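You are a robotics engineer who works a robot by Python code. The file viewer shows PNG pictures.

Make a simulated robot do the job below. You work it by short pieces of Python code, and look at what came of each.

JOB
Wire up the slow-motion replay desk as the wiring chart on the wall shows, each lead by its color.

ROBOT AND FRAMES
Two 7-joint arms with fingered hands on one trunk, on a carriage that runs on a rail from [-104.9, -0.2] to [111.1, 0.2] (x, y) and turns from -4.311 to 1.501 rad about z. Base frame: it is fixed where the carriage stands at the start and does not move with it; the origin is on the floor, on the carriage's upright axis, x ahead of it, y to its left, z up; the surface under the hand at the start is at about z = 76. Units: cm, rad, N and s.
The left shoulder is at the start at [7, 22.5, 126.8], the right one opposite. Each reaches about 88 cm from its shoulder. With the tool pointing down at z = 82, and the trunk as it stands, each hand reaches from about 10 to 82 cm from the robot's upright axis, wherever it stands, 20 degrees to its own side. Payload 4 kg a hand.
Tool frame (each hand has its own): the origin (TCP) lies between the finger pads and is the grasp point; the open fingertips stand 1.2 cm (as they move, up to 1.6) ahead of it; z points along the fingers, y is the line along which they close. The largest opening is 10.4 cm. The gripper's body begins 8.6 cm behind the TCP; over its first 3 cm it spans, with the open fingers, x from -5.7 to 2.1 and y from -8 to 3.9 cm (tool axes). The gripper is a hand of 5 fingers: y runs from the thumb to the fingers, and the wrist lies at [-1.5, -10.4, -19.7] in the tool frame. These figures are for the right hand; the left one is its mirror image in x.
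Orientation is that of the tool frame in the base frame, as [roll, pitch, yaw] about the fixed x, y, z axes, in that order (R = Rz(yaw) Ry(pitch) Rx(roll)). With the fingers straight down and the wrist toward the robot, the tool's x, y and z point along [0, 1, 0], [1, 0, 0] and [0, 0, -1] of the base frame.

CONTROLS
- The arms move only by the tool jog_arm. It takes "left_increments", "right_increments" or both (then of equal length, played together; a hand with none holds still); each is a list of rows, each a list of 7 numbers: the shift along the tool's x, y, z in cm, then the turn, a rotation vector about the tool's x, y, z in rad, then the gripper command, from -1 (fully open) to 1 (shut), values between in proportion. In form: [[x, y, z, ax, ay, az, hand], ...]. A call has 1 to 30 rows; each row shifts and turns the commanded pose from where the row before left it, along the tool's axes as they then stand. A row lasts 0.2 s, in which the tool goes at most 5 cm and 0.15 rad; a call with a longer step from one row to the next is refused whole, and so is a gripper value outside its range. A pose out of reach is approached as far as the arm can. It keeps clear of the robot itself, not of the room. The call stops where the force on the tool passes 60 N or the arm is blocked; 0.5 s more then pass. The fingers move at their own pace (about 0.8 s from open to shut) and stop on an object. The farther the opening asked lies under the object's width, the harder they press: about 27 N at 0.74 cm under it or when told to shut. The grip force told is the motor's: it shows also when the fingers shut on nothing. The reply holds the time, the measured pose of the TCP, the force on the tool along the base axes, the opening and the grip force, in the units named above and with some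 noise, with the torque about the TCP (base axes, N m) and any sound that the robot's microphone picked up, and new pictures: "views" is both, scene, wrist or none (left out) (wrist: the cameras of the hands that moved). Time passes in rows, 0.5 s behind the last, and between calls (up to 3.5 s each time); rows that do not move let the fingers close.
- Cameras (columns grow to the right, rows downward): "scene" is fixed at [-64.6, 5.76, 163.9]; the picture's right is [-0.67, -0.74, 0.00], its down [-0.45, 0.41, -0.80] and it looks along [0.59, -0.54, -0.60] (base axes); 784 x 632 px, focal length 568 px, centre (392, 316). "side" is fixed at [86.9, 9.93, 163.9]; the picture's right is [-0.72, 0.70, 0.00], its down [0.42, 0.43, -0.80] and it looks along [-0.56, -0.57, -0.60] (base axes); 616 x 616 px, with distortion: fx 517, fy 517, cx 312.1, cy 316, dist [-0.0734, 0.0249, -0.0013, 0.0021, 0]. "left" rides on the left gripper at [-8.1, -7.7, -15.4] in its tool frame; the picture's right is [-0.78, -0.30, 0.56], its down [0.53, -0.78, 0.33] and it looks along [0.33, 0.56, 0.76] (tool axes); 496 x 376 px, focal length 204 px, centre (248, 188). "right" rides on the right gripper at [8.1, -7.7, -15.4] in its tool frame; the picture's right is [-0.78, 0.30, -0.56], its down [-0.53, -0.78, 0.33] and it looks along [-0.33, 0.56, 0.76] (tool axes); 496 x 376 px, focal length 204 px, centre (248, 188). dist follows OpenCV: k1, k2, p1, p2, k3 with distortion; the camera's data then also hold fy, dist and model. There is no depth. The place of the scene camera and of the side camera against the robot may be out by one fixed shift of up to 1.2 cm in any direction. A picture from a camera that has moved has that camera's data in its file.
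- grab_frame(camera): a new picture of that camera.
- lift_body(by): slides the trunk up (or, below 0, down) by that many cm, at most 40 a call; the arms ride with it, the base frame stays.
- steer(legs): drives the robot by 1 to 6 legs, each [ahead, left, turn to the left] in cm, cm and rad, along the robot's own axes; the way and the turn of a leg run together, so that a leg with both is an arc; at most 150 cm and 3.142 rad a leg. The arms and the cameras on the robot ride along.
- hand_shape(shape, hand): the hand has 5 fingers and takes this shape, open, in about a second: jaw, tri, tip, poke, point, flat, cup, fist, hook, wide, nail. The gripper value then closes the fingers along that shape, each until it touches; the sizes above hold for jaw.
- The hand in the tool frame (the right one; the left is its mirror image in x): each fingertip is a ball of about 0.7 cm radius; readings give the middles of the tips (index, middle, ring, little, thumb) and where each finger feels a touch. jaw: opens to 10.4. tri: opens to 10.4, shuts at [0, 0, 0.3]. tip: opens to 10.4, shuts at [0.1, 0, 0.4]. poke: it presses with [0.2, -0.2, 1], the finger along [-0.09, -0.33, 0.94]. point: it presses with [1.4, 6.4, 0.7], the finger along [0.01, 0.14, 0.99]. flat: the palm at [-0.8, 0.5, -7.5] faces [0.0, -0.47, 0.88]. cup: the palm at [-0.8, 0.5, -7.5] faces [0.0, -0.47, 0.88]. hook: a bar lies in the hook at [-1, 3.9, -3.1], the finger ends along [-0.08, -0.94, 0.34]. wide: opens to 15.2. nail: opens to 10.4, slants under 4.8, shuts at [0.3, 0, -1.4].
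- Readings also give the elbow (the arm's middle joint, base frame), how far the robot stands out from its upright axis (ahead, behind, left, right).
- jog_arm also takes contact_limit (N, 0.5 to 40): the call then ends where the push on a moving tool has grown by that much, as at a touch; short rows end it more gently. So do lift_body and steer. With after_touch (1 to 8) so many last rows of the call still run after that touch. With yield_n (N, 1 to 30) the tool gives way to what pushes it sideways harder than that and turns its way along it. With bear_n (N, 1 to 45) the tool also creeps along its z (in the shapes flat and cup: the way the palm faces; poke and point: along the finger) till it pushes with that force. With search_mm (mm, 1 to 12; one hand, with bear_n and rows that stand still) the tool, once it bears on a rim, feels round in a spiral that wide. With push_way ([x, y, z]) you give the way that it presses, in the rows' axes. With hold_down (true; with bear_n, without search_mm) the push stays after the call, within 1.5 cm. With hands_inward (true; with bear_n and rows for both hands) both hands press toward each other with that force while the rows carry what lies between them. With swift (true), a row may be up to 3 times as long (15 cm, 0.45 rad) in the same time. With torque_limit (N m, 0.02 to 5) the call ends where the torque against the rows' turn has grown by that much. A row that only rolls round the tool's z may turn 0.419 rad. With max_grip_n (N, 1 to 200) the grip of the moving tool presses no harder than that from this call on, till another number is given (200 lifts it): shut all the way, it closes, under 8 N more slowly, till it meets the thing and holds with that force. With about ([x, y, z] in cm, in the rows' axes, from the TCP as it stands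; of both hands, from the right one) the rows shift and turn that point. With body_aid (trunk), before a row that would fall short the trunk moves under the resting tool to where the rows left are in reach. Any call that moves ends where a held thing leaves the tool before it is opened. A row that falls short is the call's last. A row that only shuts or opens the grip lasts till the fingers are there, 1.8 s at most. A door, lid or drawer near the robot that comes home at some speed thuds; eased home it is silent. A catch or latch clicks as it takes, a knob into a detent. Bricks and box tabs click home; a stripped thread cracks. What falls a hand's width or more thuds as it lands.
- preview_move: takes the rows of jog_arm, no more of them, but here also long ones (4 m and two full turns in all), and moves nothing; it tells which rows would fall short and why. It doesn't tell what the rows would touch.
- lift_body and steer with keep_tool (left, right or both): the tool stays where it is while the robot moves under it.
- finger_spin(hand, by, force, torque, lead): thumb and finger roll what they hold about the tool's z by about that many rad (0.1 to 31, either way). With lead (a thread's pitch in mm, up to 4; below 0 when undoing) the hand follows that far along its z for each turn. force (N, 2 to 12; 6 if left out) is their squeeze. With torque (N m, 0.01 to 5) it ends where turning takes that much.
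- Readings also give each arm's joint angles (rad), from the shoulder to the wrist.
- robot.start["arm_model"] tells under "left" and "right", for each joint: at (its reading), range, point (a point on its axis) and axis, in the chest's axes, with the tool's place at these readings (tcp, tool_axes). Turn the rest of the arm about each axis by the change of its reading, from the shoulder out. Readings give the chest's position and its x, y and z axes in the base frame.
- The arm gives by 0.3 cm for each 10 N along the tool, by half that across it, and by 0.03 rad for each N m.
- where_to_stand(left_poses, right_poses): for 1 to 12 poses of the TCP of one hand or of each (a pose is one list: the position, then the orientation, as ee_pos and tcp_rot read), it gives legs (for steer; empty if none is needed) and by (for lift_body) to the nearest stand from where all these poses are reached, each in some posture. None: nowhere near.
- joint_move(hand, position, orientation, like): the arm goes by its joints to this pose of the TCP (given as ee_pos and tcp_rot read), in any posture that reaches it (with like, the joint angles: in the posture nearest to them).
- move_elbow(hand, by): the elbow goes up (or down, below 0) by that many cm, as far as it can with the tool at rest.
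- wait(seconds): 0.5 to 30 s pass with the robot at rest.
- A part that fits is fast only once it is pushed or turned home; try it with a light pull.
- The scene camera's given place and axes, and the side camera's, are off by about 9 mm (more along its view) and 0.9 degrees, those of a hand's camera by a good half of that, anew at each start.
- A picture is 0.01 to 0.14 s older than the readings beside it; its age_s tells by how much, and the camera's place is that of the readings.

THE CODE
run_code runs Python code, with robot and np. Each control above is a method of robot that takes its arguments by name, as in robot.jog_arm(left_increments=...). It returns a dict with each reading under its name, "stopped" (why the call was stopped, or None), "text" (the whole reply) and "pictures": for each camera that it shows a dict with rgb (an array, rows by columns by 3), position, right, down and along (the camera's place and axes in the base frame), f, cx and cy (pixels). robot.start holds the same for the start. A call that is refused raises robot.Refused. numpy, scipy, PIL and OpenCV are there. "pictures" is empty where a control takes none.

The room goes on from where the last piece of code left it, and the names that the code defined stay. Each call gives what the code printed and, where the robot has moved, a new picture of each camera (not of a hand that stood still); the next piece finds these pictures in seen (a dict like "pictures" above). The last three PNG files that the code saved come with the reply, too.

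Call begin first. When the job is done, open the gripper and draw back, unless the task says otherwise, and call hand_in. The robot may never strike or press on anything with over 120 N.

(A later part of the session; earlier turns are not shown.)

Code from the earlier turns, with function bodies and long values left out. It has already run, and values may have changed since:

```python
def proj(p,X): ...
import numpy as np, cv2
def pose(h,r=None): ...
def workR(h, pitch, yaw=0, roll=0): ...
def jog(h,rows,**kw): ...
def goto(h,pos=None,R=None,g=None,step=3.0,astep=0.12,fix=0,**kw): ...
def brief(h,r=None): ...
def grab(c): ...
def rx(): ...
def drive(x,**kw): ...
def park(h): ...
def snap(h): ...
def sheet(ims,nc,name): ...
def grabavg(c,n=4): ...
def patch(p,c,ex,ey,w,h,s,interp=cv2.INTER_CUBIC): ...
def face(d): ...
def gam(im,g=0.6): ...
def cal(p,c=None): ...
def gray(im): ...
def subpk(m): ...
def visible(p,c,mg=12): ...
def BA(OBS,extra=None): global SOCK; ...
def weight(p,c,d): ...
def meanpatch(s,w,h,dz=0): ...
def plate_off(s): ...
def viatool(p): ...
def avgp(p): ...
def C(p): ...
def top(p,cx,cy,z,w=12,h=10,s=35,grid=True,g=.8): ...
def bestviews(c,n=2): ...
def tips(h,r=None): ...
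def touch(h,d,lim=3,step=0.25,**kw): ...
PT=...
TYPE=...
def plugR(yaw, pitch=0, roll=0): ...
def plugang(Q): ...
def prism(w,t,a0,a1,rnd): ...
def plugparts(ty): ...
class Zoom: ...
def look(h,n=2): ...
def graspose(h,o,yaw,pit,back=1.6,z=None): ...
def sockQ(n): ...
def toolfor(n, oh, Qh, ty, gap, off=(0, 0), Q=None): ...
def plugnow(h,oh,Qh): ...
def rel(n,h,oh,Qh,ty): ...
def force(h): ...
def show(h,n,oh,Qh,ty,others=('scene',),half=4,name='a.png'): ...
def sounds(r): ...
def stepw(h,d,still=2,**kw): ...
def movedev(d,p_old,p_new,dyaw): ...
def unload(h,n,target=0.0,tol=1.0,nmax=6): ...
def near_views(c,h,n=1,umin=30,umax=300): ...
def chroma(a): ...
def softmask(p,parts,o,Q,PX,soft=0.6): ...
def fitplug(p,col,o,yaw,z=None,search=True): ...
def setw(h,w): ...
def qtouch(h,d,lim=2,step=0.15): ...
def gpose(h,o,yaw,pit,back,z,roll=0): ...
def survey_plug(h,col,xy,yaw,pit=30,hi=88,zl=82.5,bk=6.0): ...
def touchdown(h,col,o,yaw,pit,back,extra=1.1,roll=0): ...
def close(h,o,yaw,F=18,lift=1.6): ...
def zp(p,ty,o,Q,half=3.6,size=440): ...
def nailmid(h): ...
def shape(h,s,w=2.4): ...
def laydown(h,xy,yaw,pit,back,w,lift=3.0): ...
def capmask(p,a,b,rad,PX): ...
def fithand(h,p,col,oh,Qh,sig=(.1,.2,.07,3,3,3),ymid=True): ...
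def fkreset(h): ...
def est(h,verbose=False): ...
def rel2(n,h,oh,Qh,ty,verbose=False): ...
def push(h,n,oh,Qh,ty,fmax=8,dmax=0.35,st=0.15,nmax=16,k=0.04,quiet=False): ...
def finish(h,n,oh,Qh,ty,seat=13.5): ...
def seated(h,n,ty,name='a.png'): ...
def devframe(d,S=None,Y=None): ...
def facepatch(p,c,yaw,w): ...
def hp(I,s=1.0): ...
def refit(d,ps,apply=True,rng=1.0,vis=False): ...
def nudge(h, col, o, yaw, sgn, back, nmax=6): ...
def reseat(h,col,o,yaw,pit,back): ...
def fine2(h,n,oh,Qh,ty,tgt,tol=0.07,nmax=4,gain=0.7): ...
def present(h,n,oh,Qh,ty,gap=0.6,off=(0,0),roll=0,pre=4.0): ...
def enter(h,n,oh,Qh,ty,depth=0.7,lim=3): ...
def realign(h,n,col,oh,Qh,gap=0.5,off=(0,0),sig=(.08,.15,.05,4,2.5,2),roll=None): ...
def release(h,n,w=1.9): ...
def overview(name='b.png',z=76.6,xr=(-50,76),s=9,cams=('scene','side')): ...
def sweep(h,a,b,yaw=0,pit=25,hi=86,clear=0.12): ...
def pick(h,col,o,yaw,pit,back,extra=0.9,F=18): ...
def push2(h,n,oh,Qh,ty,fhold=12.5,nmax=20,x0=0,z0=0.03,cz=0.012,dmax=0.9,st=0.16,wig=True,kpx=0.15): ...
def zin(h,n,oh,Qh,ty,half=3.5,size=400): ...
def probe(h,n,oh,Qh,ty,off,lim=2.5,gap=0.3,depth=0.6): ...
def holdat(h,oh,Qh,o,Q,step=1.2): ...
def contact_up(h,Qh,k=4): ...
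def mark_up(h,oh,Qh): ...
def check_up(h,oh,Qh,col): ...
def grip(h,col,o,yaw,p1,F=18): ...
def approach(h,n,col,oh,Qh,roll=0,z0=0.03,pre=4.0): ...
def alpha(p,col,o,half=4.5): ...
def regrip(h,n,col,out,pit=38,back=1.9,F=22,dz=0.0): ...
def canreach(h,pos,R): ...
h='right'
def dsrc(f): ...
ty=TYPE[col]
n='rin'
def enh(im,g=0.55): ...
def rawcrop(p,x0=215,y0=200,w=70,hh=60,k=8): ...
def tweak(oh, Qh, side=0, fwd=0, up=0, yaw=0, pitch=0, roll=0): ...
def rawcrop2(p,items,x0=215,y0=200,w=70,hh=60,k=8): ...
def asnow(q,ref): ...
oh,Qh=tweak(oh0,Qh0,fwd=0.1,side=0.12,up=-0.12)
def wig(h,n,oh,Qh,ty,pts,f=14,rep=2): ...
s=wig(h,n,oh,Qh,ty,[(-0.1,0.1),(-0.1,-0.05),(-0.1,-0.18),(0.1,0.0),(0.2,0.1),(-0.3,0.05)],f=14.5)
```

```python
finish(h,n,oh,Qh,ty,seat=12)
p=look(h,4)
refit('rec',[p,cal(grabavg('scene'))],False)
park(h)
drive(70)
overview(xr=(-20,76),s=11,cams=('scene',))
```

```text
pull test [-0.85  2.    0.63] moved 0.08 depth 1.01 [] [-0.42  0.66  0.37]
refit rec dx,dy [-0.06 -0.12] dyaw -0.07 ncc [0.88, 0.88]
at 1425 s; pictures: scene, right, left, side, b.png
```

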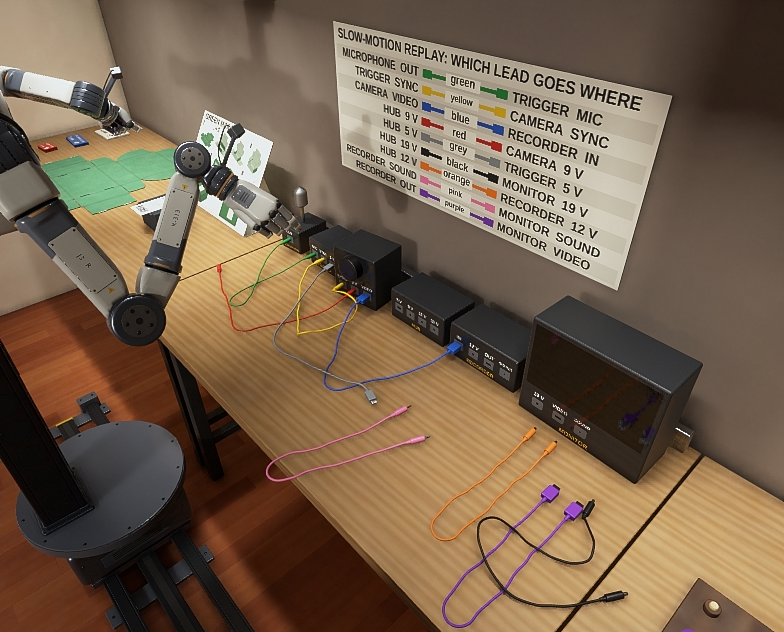

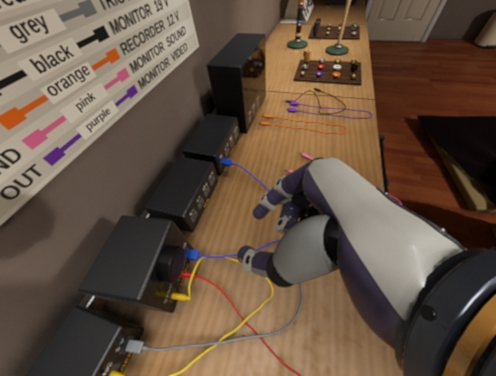

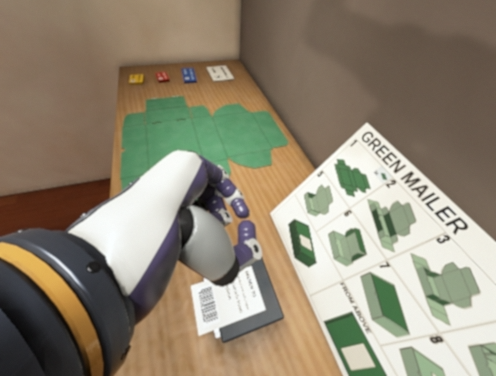

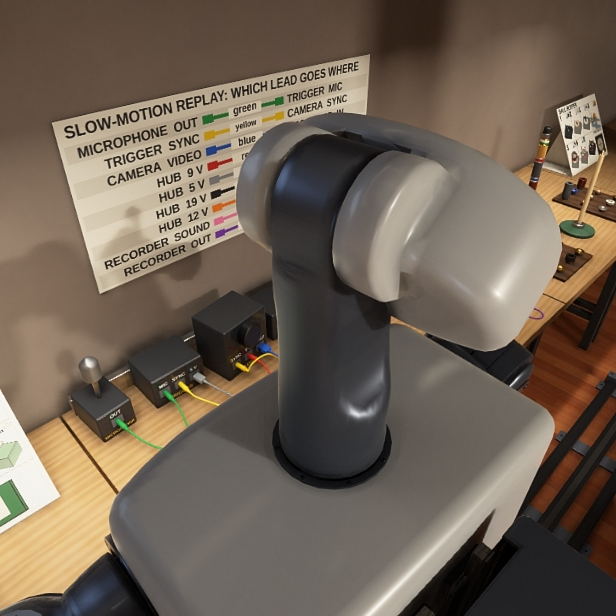

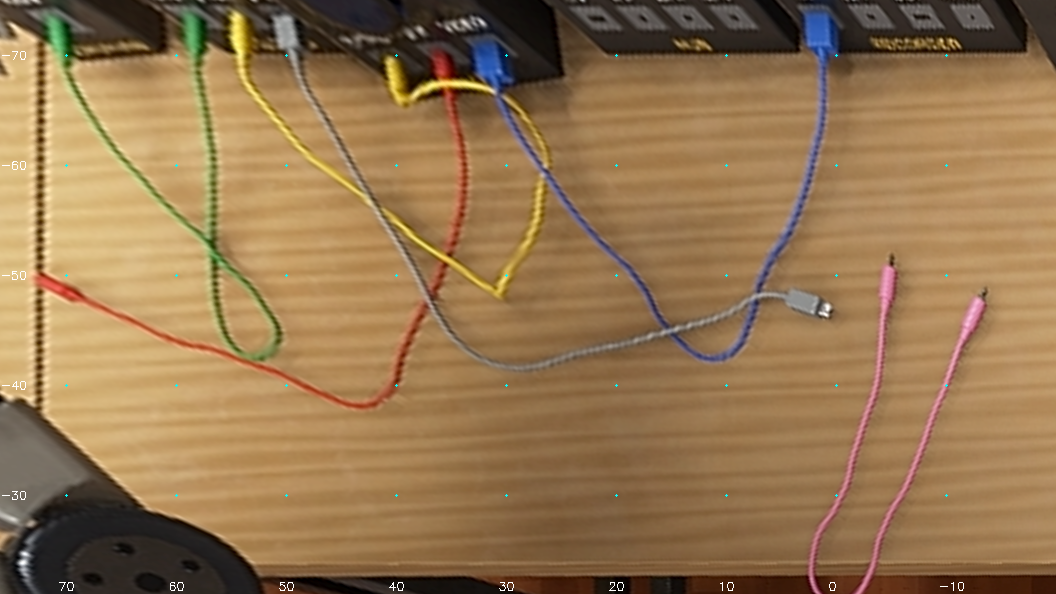

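```python
h='left';col='grey';ty=TYPE[col];n='h5'
drive(6)
goto(h,np.array([22,-50,96.]),workR(h,35,-60))
shape(h,'tip',2.8)
goto(h,np.array([10,-50,90.]),workR(h,37,-110))
p,o,yaw,s=survey_plug(h,col,(1.5,-47),-112,pit=37,zl=82.5,bk=5)
sheet([zp(p,ty,o,plugR(yaw),size=500)],1,'a.png');brief(h)
```

```text
fit [  2.21 -47.29  76.48] -113.2 0.88
ee_pos: [6.37, -49.06, 82.99] | tcp_rot: [3.137, 0.64, -0.392] | wrist_force: [0.0, 0.2, -0.5] | mean force: [-0.13, 0.15, -0.05] | moment: [0.02, 0.03, -0.01] | gripper_width: 3.07 | grip_force: 0.0 | joint angles: [1.15, 0.686, -1.923, 1.681, 0.393, -0.202, 1.714]
at 1438 s; pictures: scene, right, left, side, a.png
```

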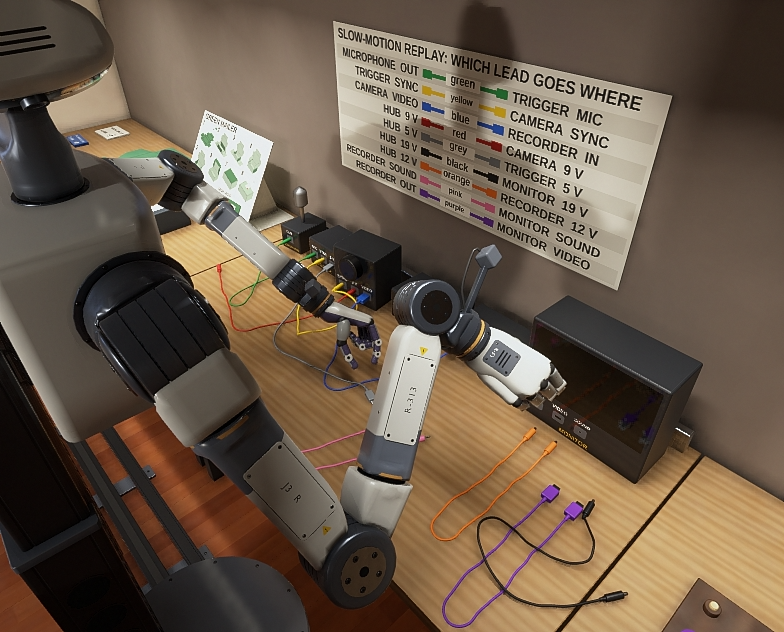

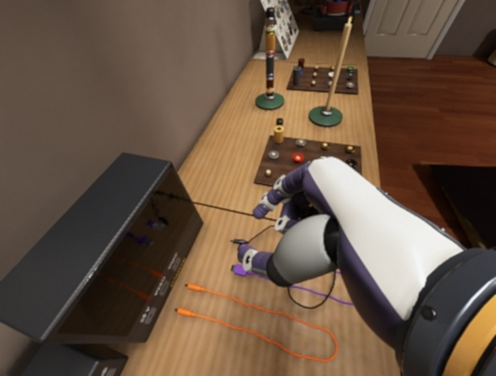

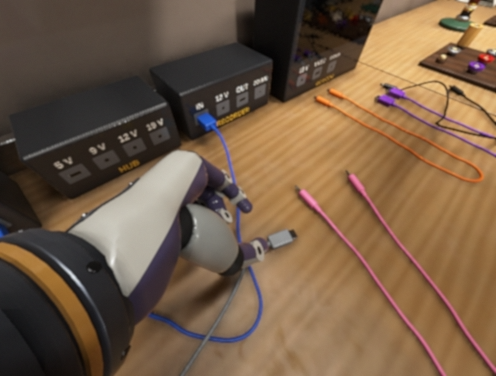

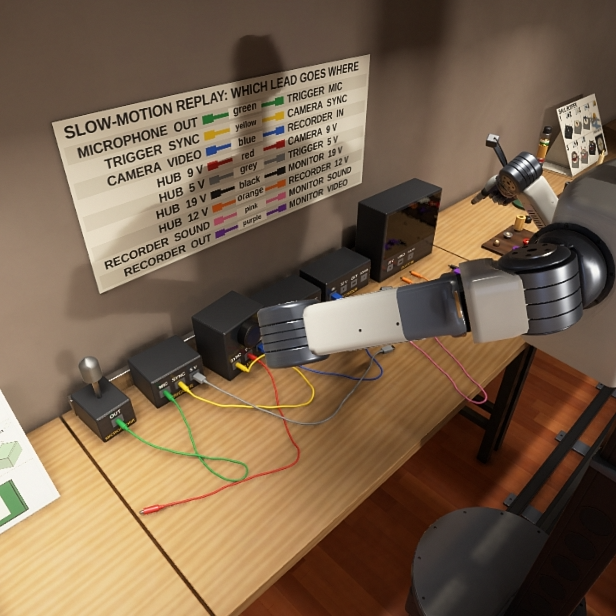

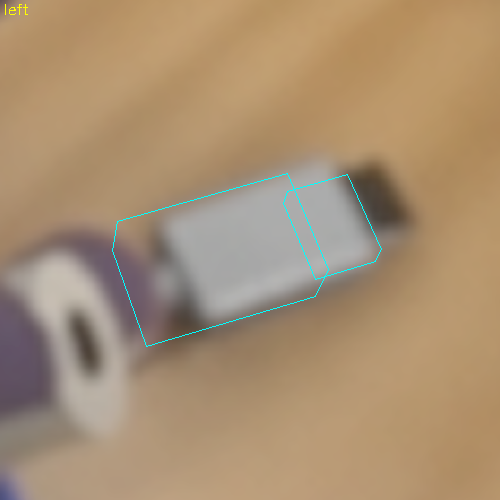

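```python
o=o+plugR(yaw)[:,1]*0.72
a=zp(p,ty,o,plugR(yaw),size=450)
p1=touchdown(h,col,o,yaw,37,1.45)
def crop3(p,items,X,w=64,hh=52,k=9):
    uv=proj(p,X)[0]; x0=int(uv[0]-w/2); y0=int(uv[1]-hh/2)
    return rawcrop2(p,items,x0,y0,w,hh,k)
p1=look(h,6)
sheet([a,crop3(p1,[(o,plugR(yaw),(255,255,0))],o-plugR(yaw)[:,1])],2,'a.png')
```

```text
touch True [None, None, None, None, [0.48, -2.32, 1.17]] tips rel [[2.15, -1.64, 0.44], [-2.0, -1.63, 0.57]] z [76.92 77.05] q [0.976, 0.569, -1.841, 1.52, 0.286, -0.175, 1.717]
at 1448 s; pictures: scene, left, side, a.png
```

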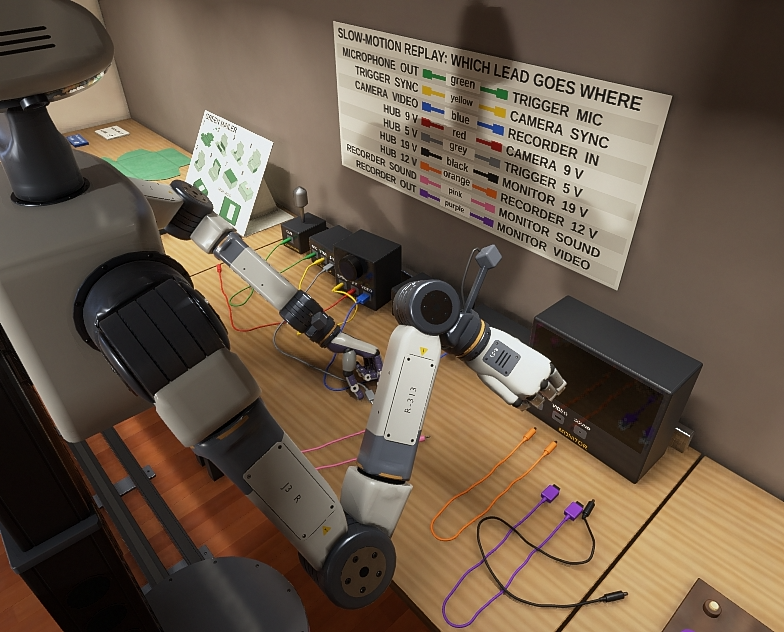

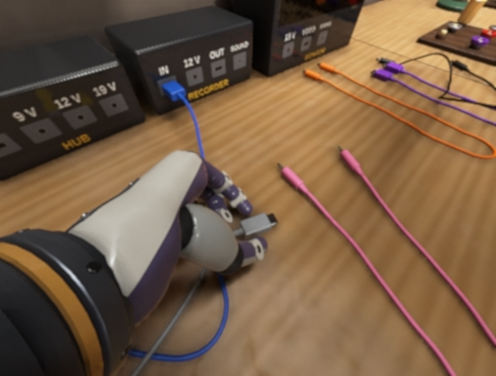

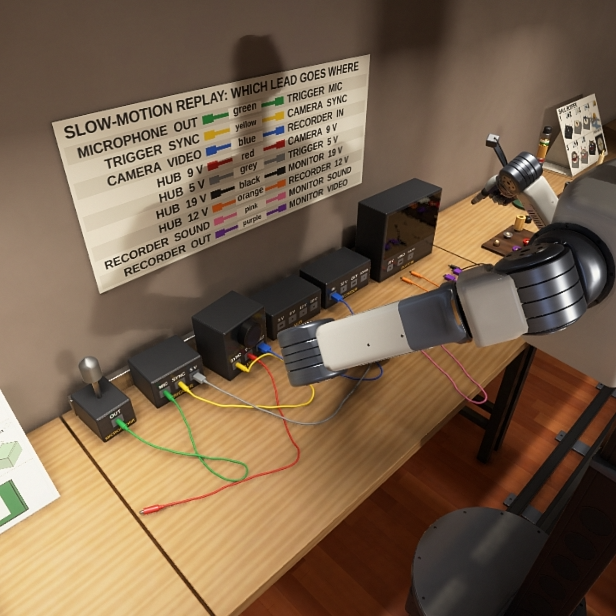

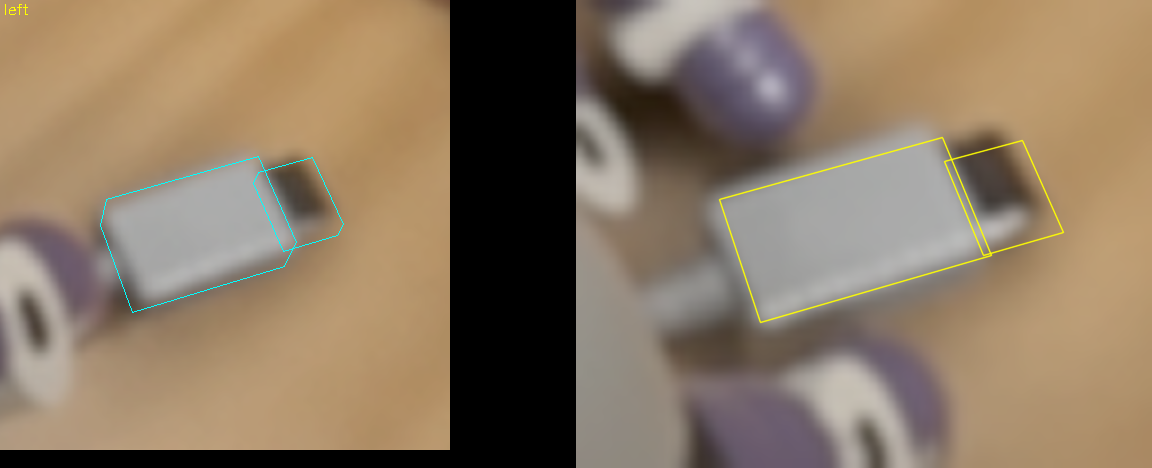

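```python
o=o+plugR(yaw)@np.array([0.17,-0.05,0])
stepw(h,(0,0,0.15),0); stepw(h,plugR(yaw)[:,0]*0.1,2); qtouch(h,(0,0,-0.6))
p1=look(h,6)
t1,R1=est(h) if 'est' in globals() else pose(h)
oh,Qh,p2,p3=close(h,o,yaw,22)
oh0,Qh0=oh.copy(),Qh.copy()
p3=look(h,6)
oo,Q=plugnow(h,oh,Qh)
ims=[crop3(asnow(q,p3),[(oo,Q,(255,255,0))],oo-Q[:,1],k=7) for q in (p1,p2,p3)]
sheet(ims,3,'a.png');print(oh0)
```

```text
shut w 1.16 4.5 [[-0.04, 0.83, 0.48], None, None, None, [0.17, -1.12, 0.43]]
held w 0.88 10.1 [[-0.08, 0.83, 0.52], None, None, None, [-0.12, -0.82, 0.31]] [-0.14, 1.18, 0.36] [-0.24, -1.48, 0.32]
[-0.9   0.01  1.7 ]
at 1457 s; pictures: scene, left, side, a.png
```

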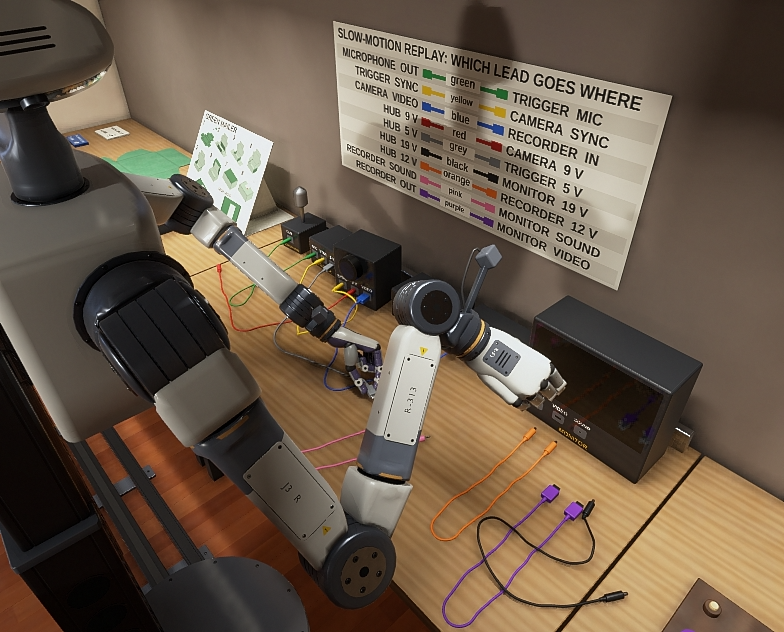

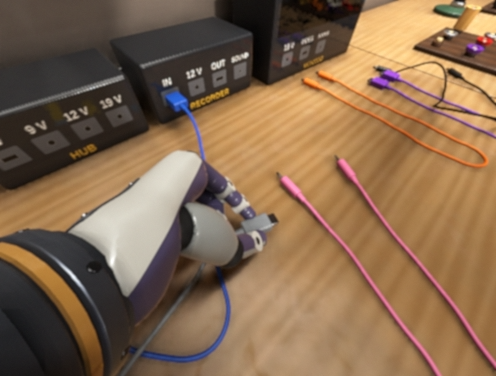

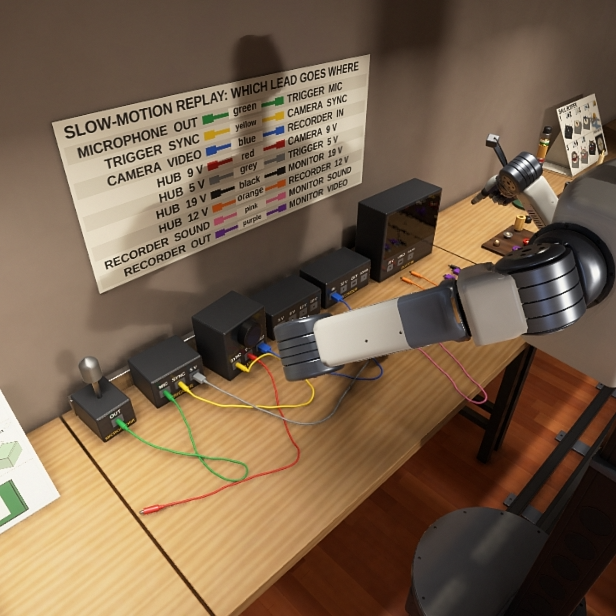

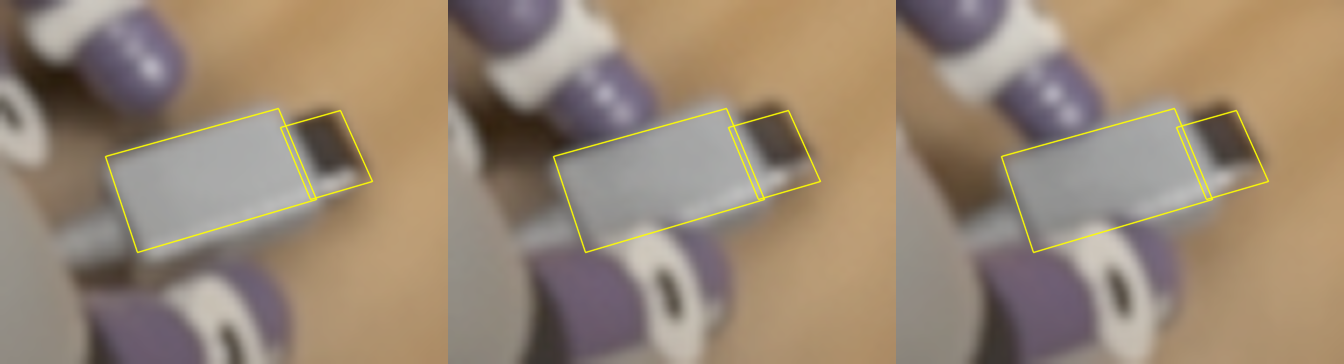

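```python
P,R=pose(h)
goto(h,P+np.array([2,0,4.]),R,step=0.7)
goto(h,np.array([13,-49,85.]),workR(h,37,-55),step=0.8,astep=0.06)
r=drive(-12,keep_tool='left',contact_limit=4);print(r['stopped'],rx())
goto(h,np.array([18.5,-58,83.]),workR(h,37,0),step=0.8,astep=0.06)
p4=look(h,6)
refit('hub',[p4],False)
oo,Q=plugnow(h,oh,Qh)
sheet([crop3(asnow(q,p4),[(oo,Q,(255,255,0))],oo-Q[:,1],k=8) for q in (p3,p4)],2,'a.png');brief(h)
```

```text
None -11.72
refit hub dx,dy [-0.01  0.02] dyaw 0.14 ncc [0.96]
ee_pos: [18.44, -58.22, 83.09] | tcp_rot: [3.141, 0.647, 1.575] | wrist_force: [-0.2, -0.1, -0.2] | mean force: [0.37, 0.33, 0.2] | moment: [-0.04, -0.01, -0.02] | gripper_width: 0.88 | grip_force: 9.9 | touch: [[-0.24, 0.67, 0.41], -, -, -, [-0.3, -1.0, 0.27]] | joint angles: [0.571, 0.726, -1.096, 1.67, -0.009, -1.609, 2.742]
at 1471 s; pictures: scene, right, left, side, a.png
```

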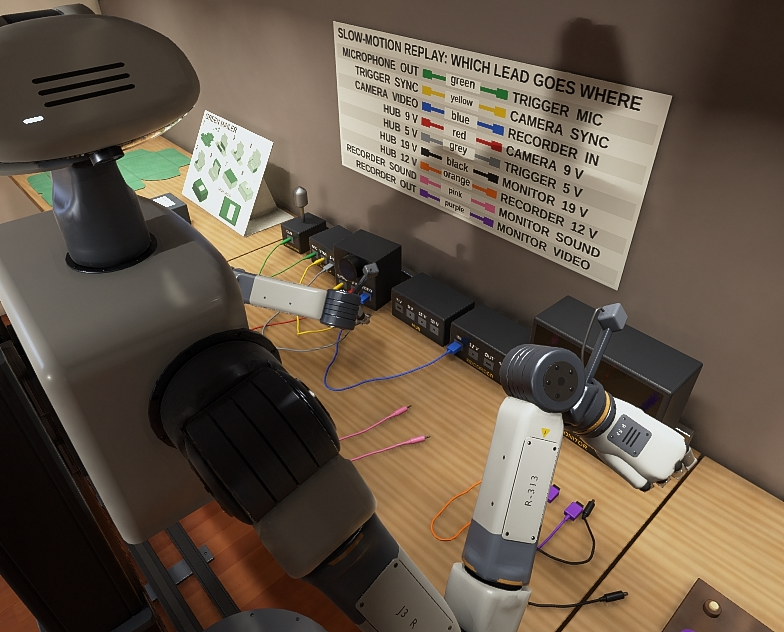

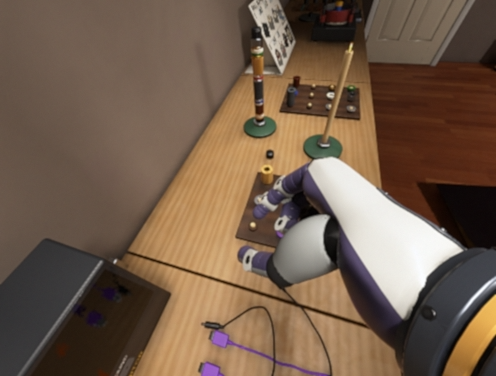

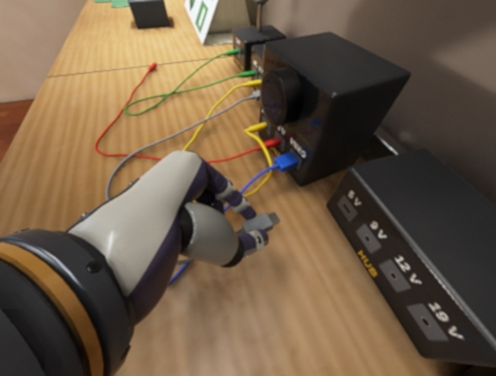

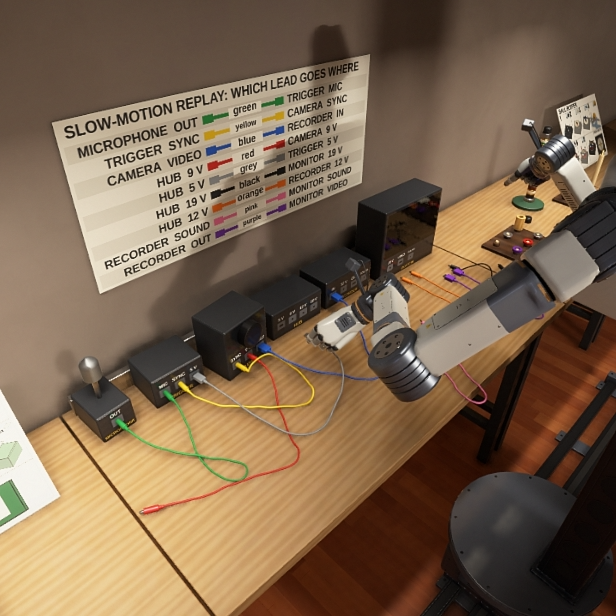

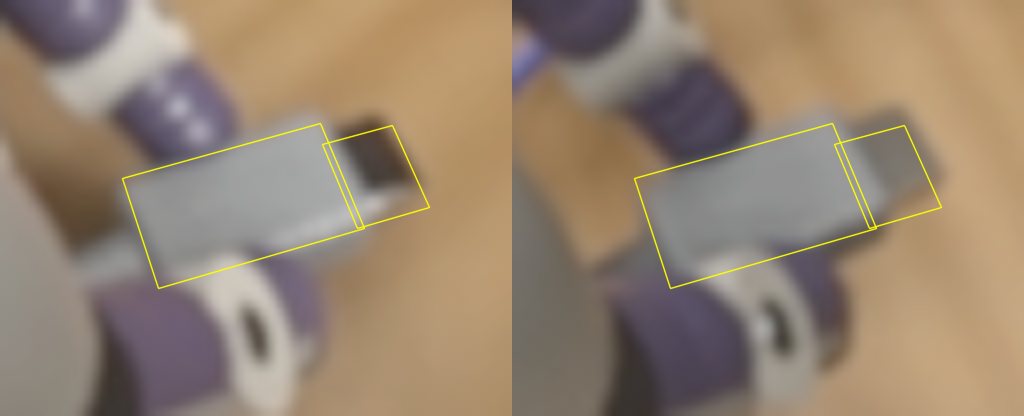

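```python
goto(h,np.array([17.5,-63,78.6]),workR(h,37,0),step=0.6,astep=0.05)
r=qtouch(h,(0,0,-2.2),3,0.12);print(r['stopped'],tips(h)[[0,4]])
p5=look(h,6)
P,R=pose(h)
goto(h,np.array([18.3,-64.5,80.5]),R,step=0.4)
p6=look(h,6)
oo,Q=plugnow(h,oh,Qh)
sheet([crop3(asnow(q,p6),[(oo,Q,(255,255,0))],oo-Q[:,1],k=8) for q in (p2,p4,p5,p6)],2,'a.png');brief(h)
```

```text
stopped in row 14 (left hand): the force on the tool changed by as much as was asked; the commanded pose now lies on the row's line, as far along as the tool got [[ 18.68 -63.25  76.95]
 [ 15.98 -63.11  77.04]]
ee_pos: [18.21, -64.42, 80.33] | tcp_rot: [3.14, 0.646, 1.564] | wrist_force: [0.0, -0.2, 0.0] | mean force: [-0.01, 0.0, 0.16] | moment: [-0.01, -0.01, 0.04] | gripper_width: 0.87 | grip_force: 10.0 | touch: [[-0.07, 0.72, 0.35], -, -, -, [-0.11, -0.91, 0.3]] | joint angles: [0.649, 0.586, -1.089, 1.361, -0.021, -1.447, 2.684]
at 1480 s; pictures: scene, left, side, a.png
```

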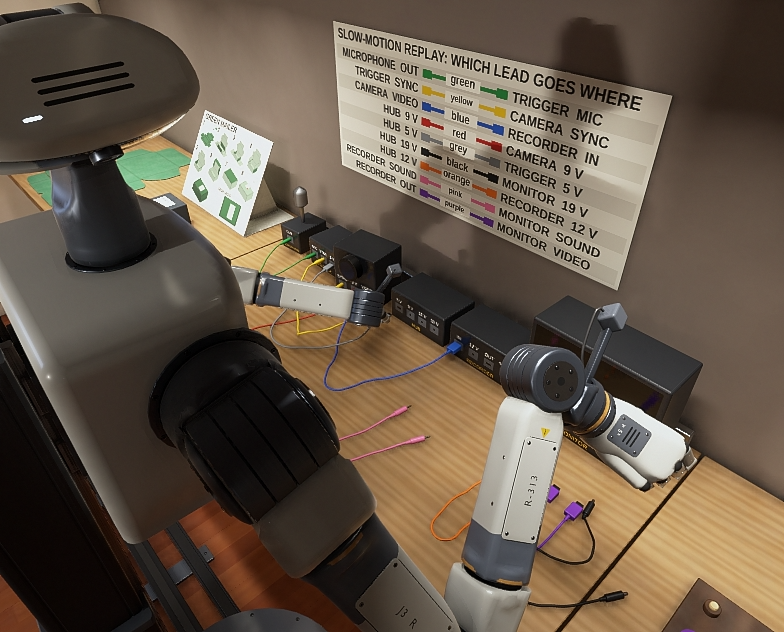

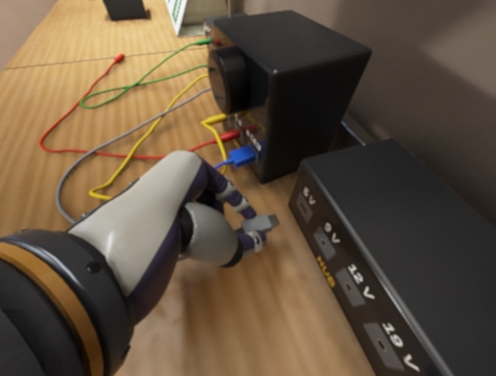

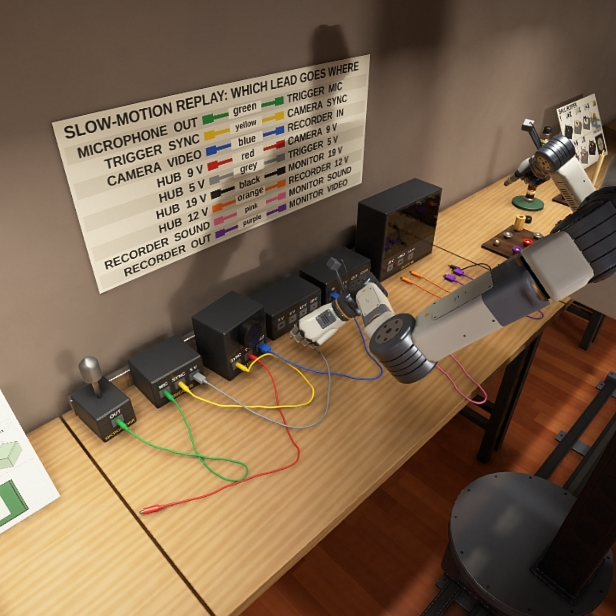

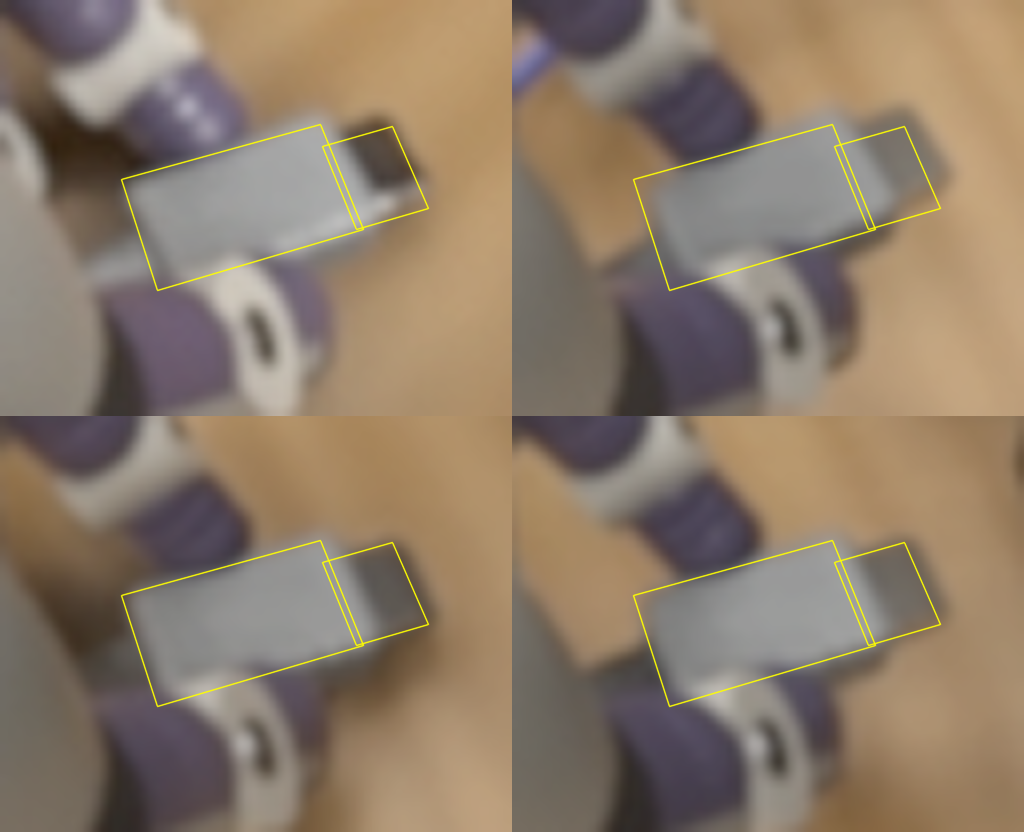

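```python
oh,Qh=tweak(oh0,Qh0,fwd=0.1)
present(h,n,oh,Qh,ty,off=(0,0),roll=0,pre=2.0,gap=0.7)
i0=zin(h,n,oh,Qh,ty,3,450)
for off in [(0,0.0),(0,-0.17),(0,0.17),(-0.15,0),(0.15,0)]:
    e,F=probe(h,n,oh,Qh,ty,off,lim=2.8)
    if e[1]>0.17: break
sheet([i0,zin(h,n,oh,Qh,ty,3,450)],2,'a.png')
```

```text
presented [-0.   -0.68  0.01] [ 0.44  0.17 -0.09] q [0.689, 0.541, -1.072, 1.257, -0.016, -1.4, 2.66] [[-0.22, 0.67, 0.34], None, None, None, [-0.27, -0.98, 0.31]]
probe (0, 0.0) from [ 0.01 -0.33 -0.06] to [ 0.03 -0.1   0.01] F [-0.18 -0.66  0.34] True []
probe (0, -0.17) from [-0.06 -0.28 -0.05] to [-0.16  0.05  0.02] F [-0.41 -1.47  0.65] True []
probe (0, 0.17) from [ 0.05 -0.3   0.22] to [ 0.05 -0.04  0.21] F [-0.07 -0.57 -0.03] True []
probe (-0.15, 0) from [-0.2  -0.2   0.09] to [-0.17 -0.    0.1 ] F [-0.13 -0.27 -0.51] True []
probe (0.15, 0) from [ 0.18 -0.4   0.  ] to [ 0.14  0.01 -0.03] F [ 0.67 -0.42  0.22] True []
at 1504 s; pictures: scene, left, side, a.png
```

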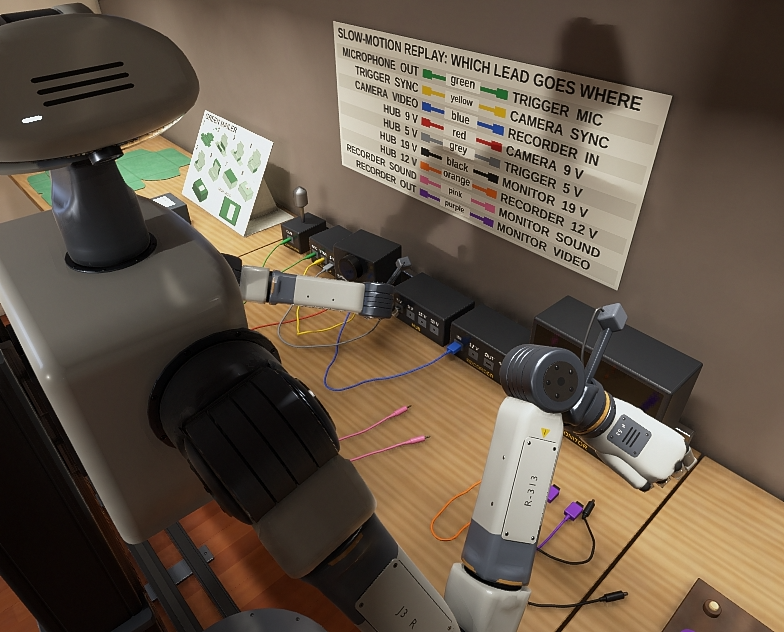

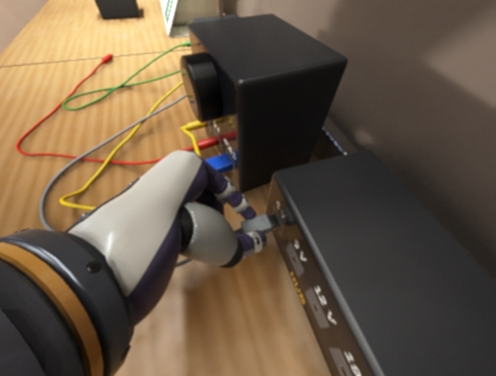

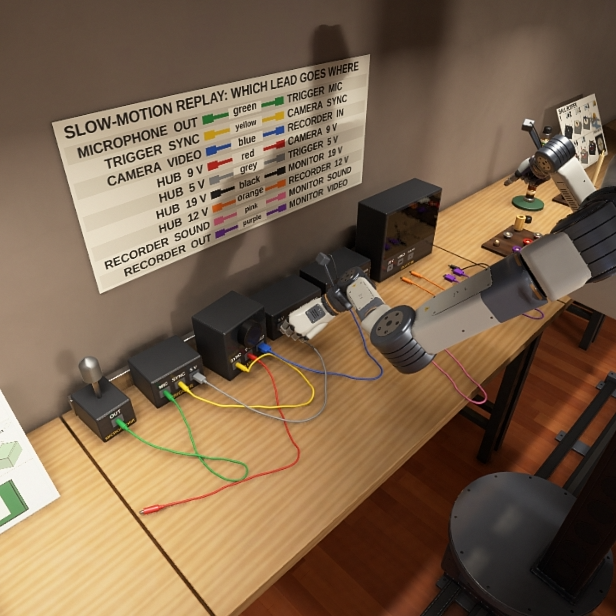

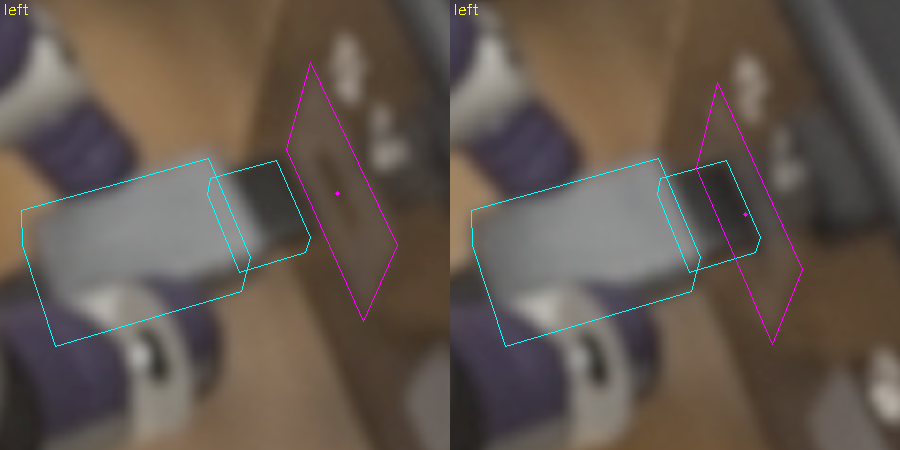

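```python
for off in [(0,-0.25),(0.05,-0.4),(0.0,-0.12)]:
    e,F=probe(h,n,oh,Qh,ty,off,lim=3.2)
    if e[1]>0.2: break
p=look(h,6);oo,Q=plugnow(h,oh,Qh)
sheet([enh(Zoom(p,oo,3,550).im),zin(h,n,oh,Qh,ty,3,550)],2,'a.png')
```

```text
probe (0, -0.25) from [-0.04 -0.27 -0.27] to [-0.05 -0.04 -0.22] F [ 0.19 -2.4  -0.33] True []
probe (0.05, -0.4) from [ 0.06 -0.36 -0.39] to [ 0.1  -0.04 -0.38] F [ 0.32 -1.95 -0.2 ] True []
probe (0.0, -0.12) from [ 0.03 -0.13 -0.06] to [-0.02  0.05 -0.12] F [ 0.39 -1.29  0.34] True []
at 1519 s; pictures: scene, side, a.png
```

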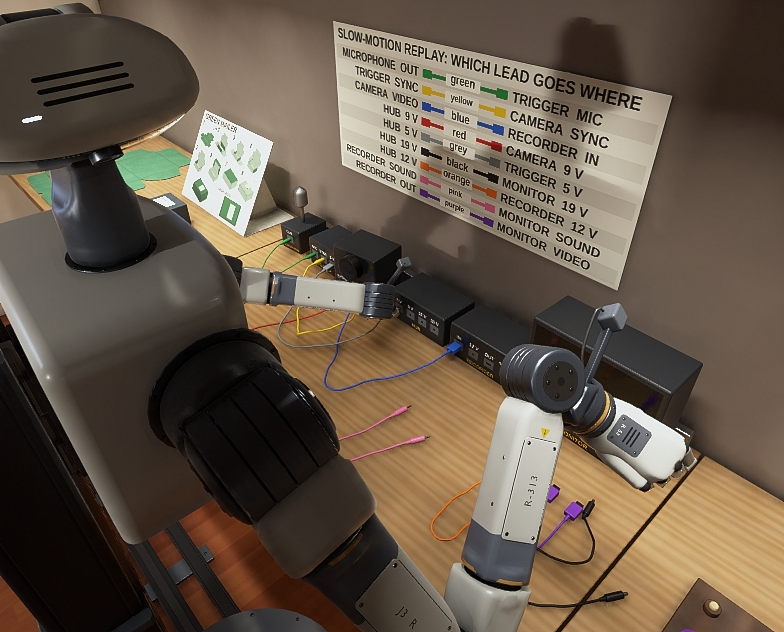

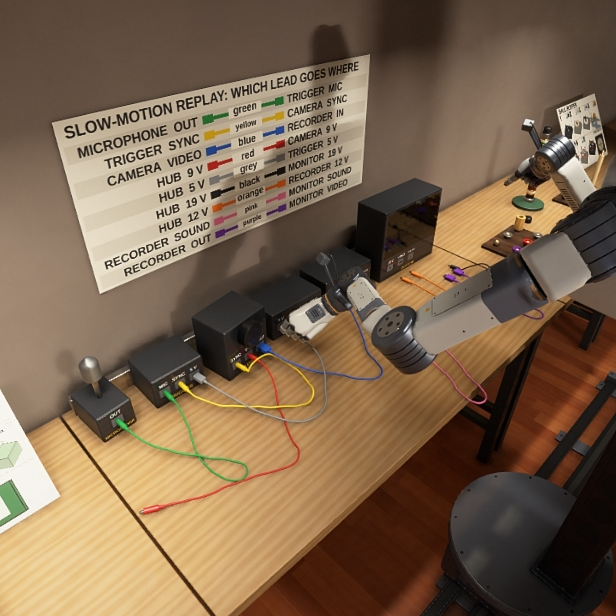

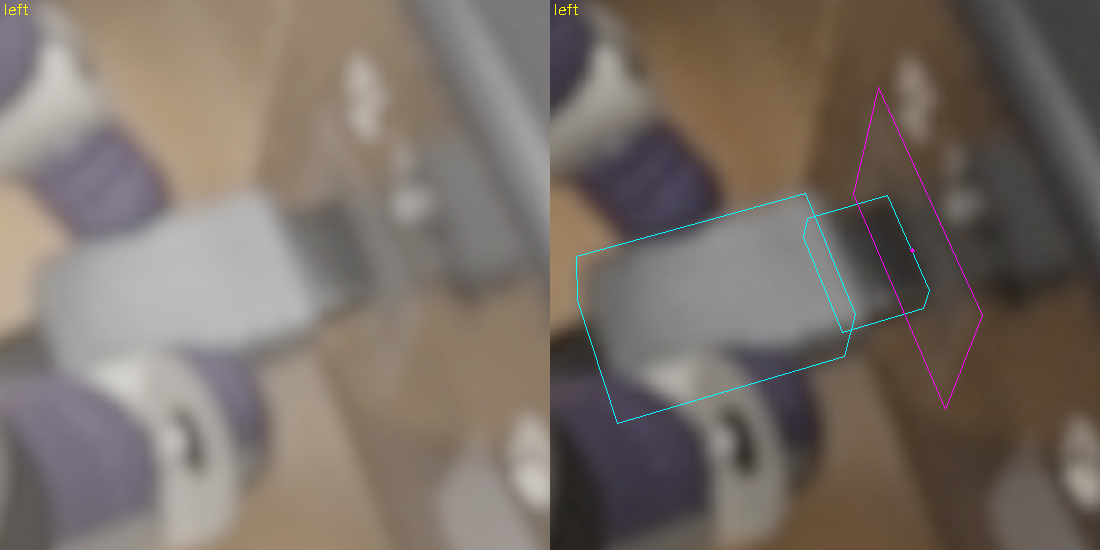

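```python
s=push2(h,n,oh,Qh,ty,fhold=6,nmax=6,wig=False,z0=-0.02,cz=0)
print(s);brief(h)
p=look(h,6);oo,Q=plugnow(h,oh,Qh)
sheet([enh(Zoom(p,oo,3,550).im),zin(h,n,oh,Qh,ty,3,550)],2,'a.png')
```

```text
[-0.02 0.15 -0.05|-0.2 -2.8 0.6] [-0.04 0.28 0.00|-0.6 -4.4 0.5] [0.04 0.35 -0.03|-0.4 -5.2 0.7] w 0.76 21.9
[]
ee_pos: [18.56, -67.92, 80.61] | tcp_rot: [-3.137, 0.652, 1.58] | wrist_force: [-0.6, 4.7, 1.2] | mean force: [-0.4, 5.2, 0.69] | moment: [0.0, 0.02, -0.05] | gripper_width: 0.76 | grip_force: 21.9 | touch: [[-0.09, 0.8, 0.29], -, -, -, [-0.03, -0.88, 0.3]] | joint angles: [0.688, 0.508, -1.026, 1.204, -0.04, -1.375, 2.621]
at 1523 s; pictures: scene, side, a.png
```

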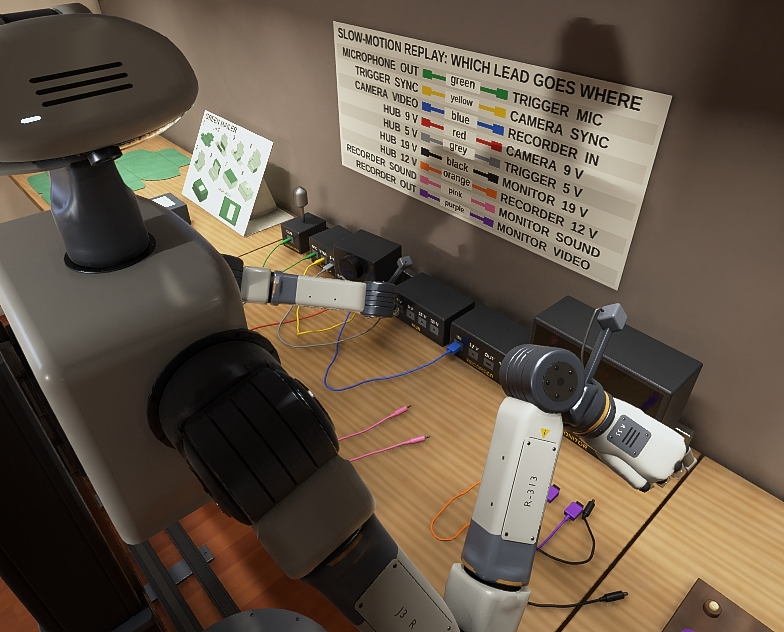

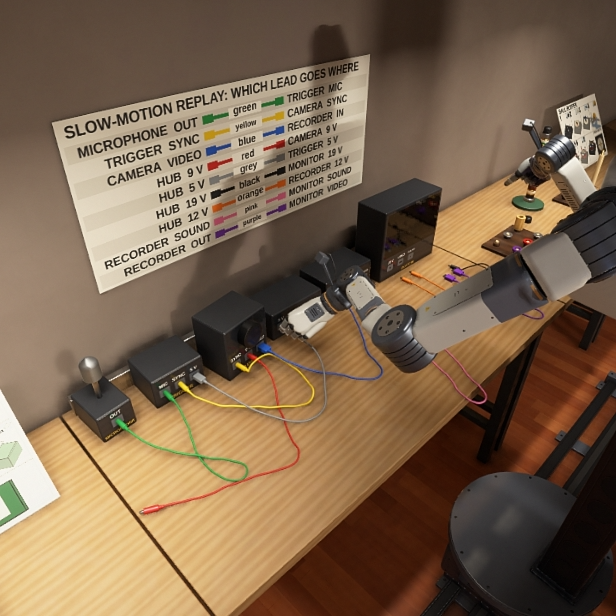

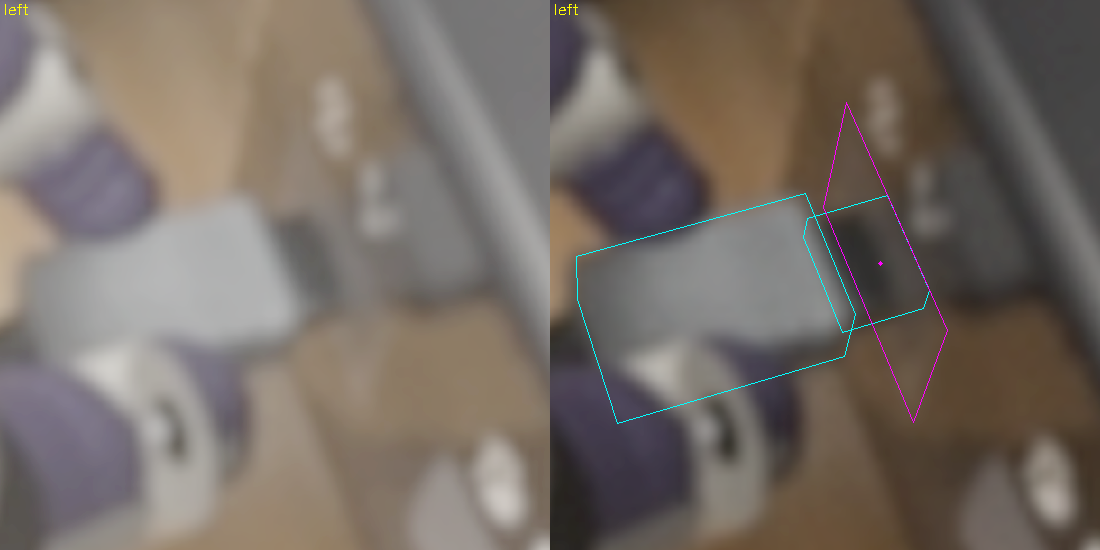

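```python
s=push2(h,n,oh,Qh,ty,fhold=13,nmax=10,wig=False,z0=-0.03,cz=0,dmax=0.7)
if not s: s=wig(h,n,oh,Qh,ty,[(0,-0.1),(0,-0.22),(0.15,-0.1),(-0.15,-0.1),(0,0.12)],f=13.5)
print(s);brief(h)
p=look(h,6);oo,Q=plugnow(h,oh,Qh)
sheet([enh(Zoom(p,oo,3,550).im),zin(h,n,oh,Qh,ty,3,550)],2,'a.png')
```

```text
[0.02 0.41 0.10|-0.4 -6.4 0.7] [-0.04 0.50 0.00|-0.2 -8.5 1.0] [0.03 0.60 -0.02|-0.3 -10.8 1.6] [0.03 0.61 0.01|-0.3 -11.7 1.6] [-0.02 0.80 -0.01|0.4 -9.7 0.9] [0.04 1.01 -0.03|-0.4 -9.5 2.2]['heard: snap'] w 0.77 21.9
['heard: snap']
ee_pos: [18.6, -68.58, 80.57] | tcp_rot: [-3.139, 0.652, 1.58] | wrist_force: [-0.5, 10.8, 3.0] | mean force: [-0.45, 9.52, 2.21] | moment: [0.0, -0.03, -0.02] | gripper_width: 0.77 | grip_force: 21.9 | touch: [[-0.15, 0.87, 0.32], -, -, -, [-0.09, -0.91, 0.34]] | joint angles: [0.702, 0.489, -1.023, 1.164, -0.042, -1.358, 2.615] | heard: snap
at 1530 s; pictures: scene, left, side, a.png
```

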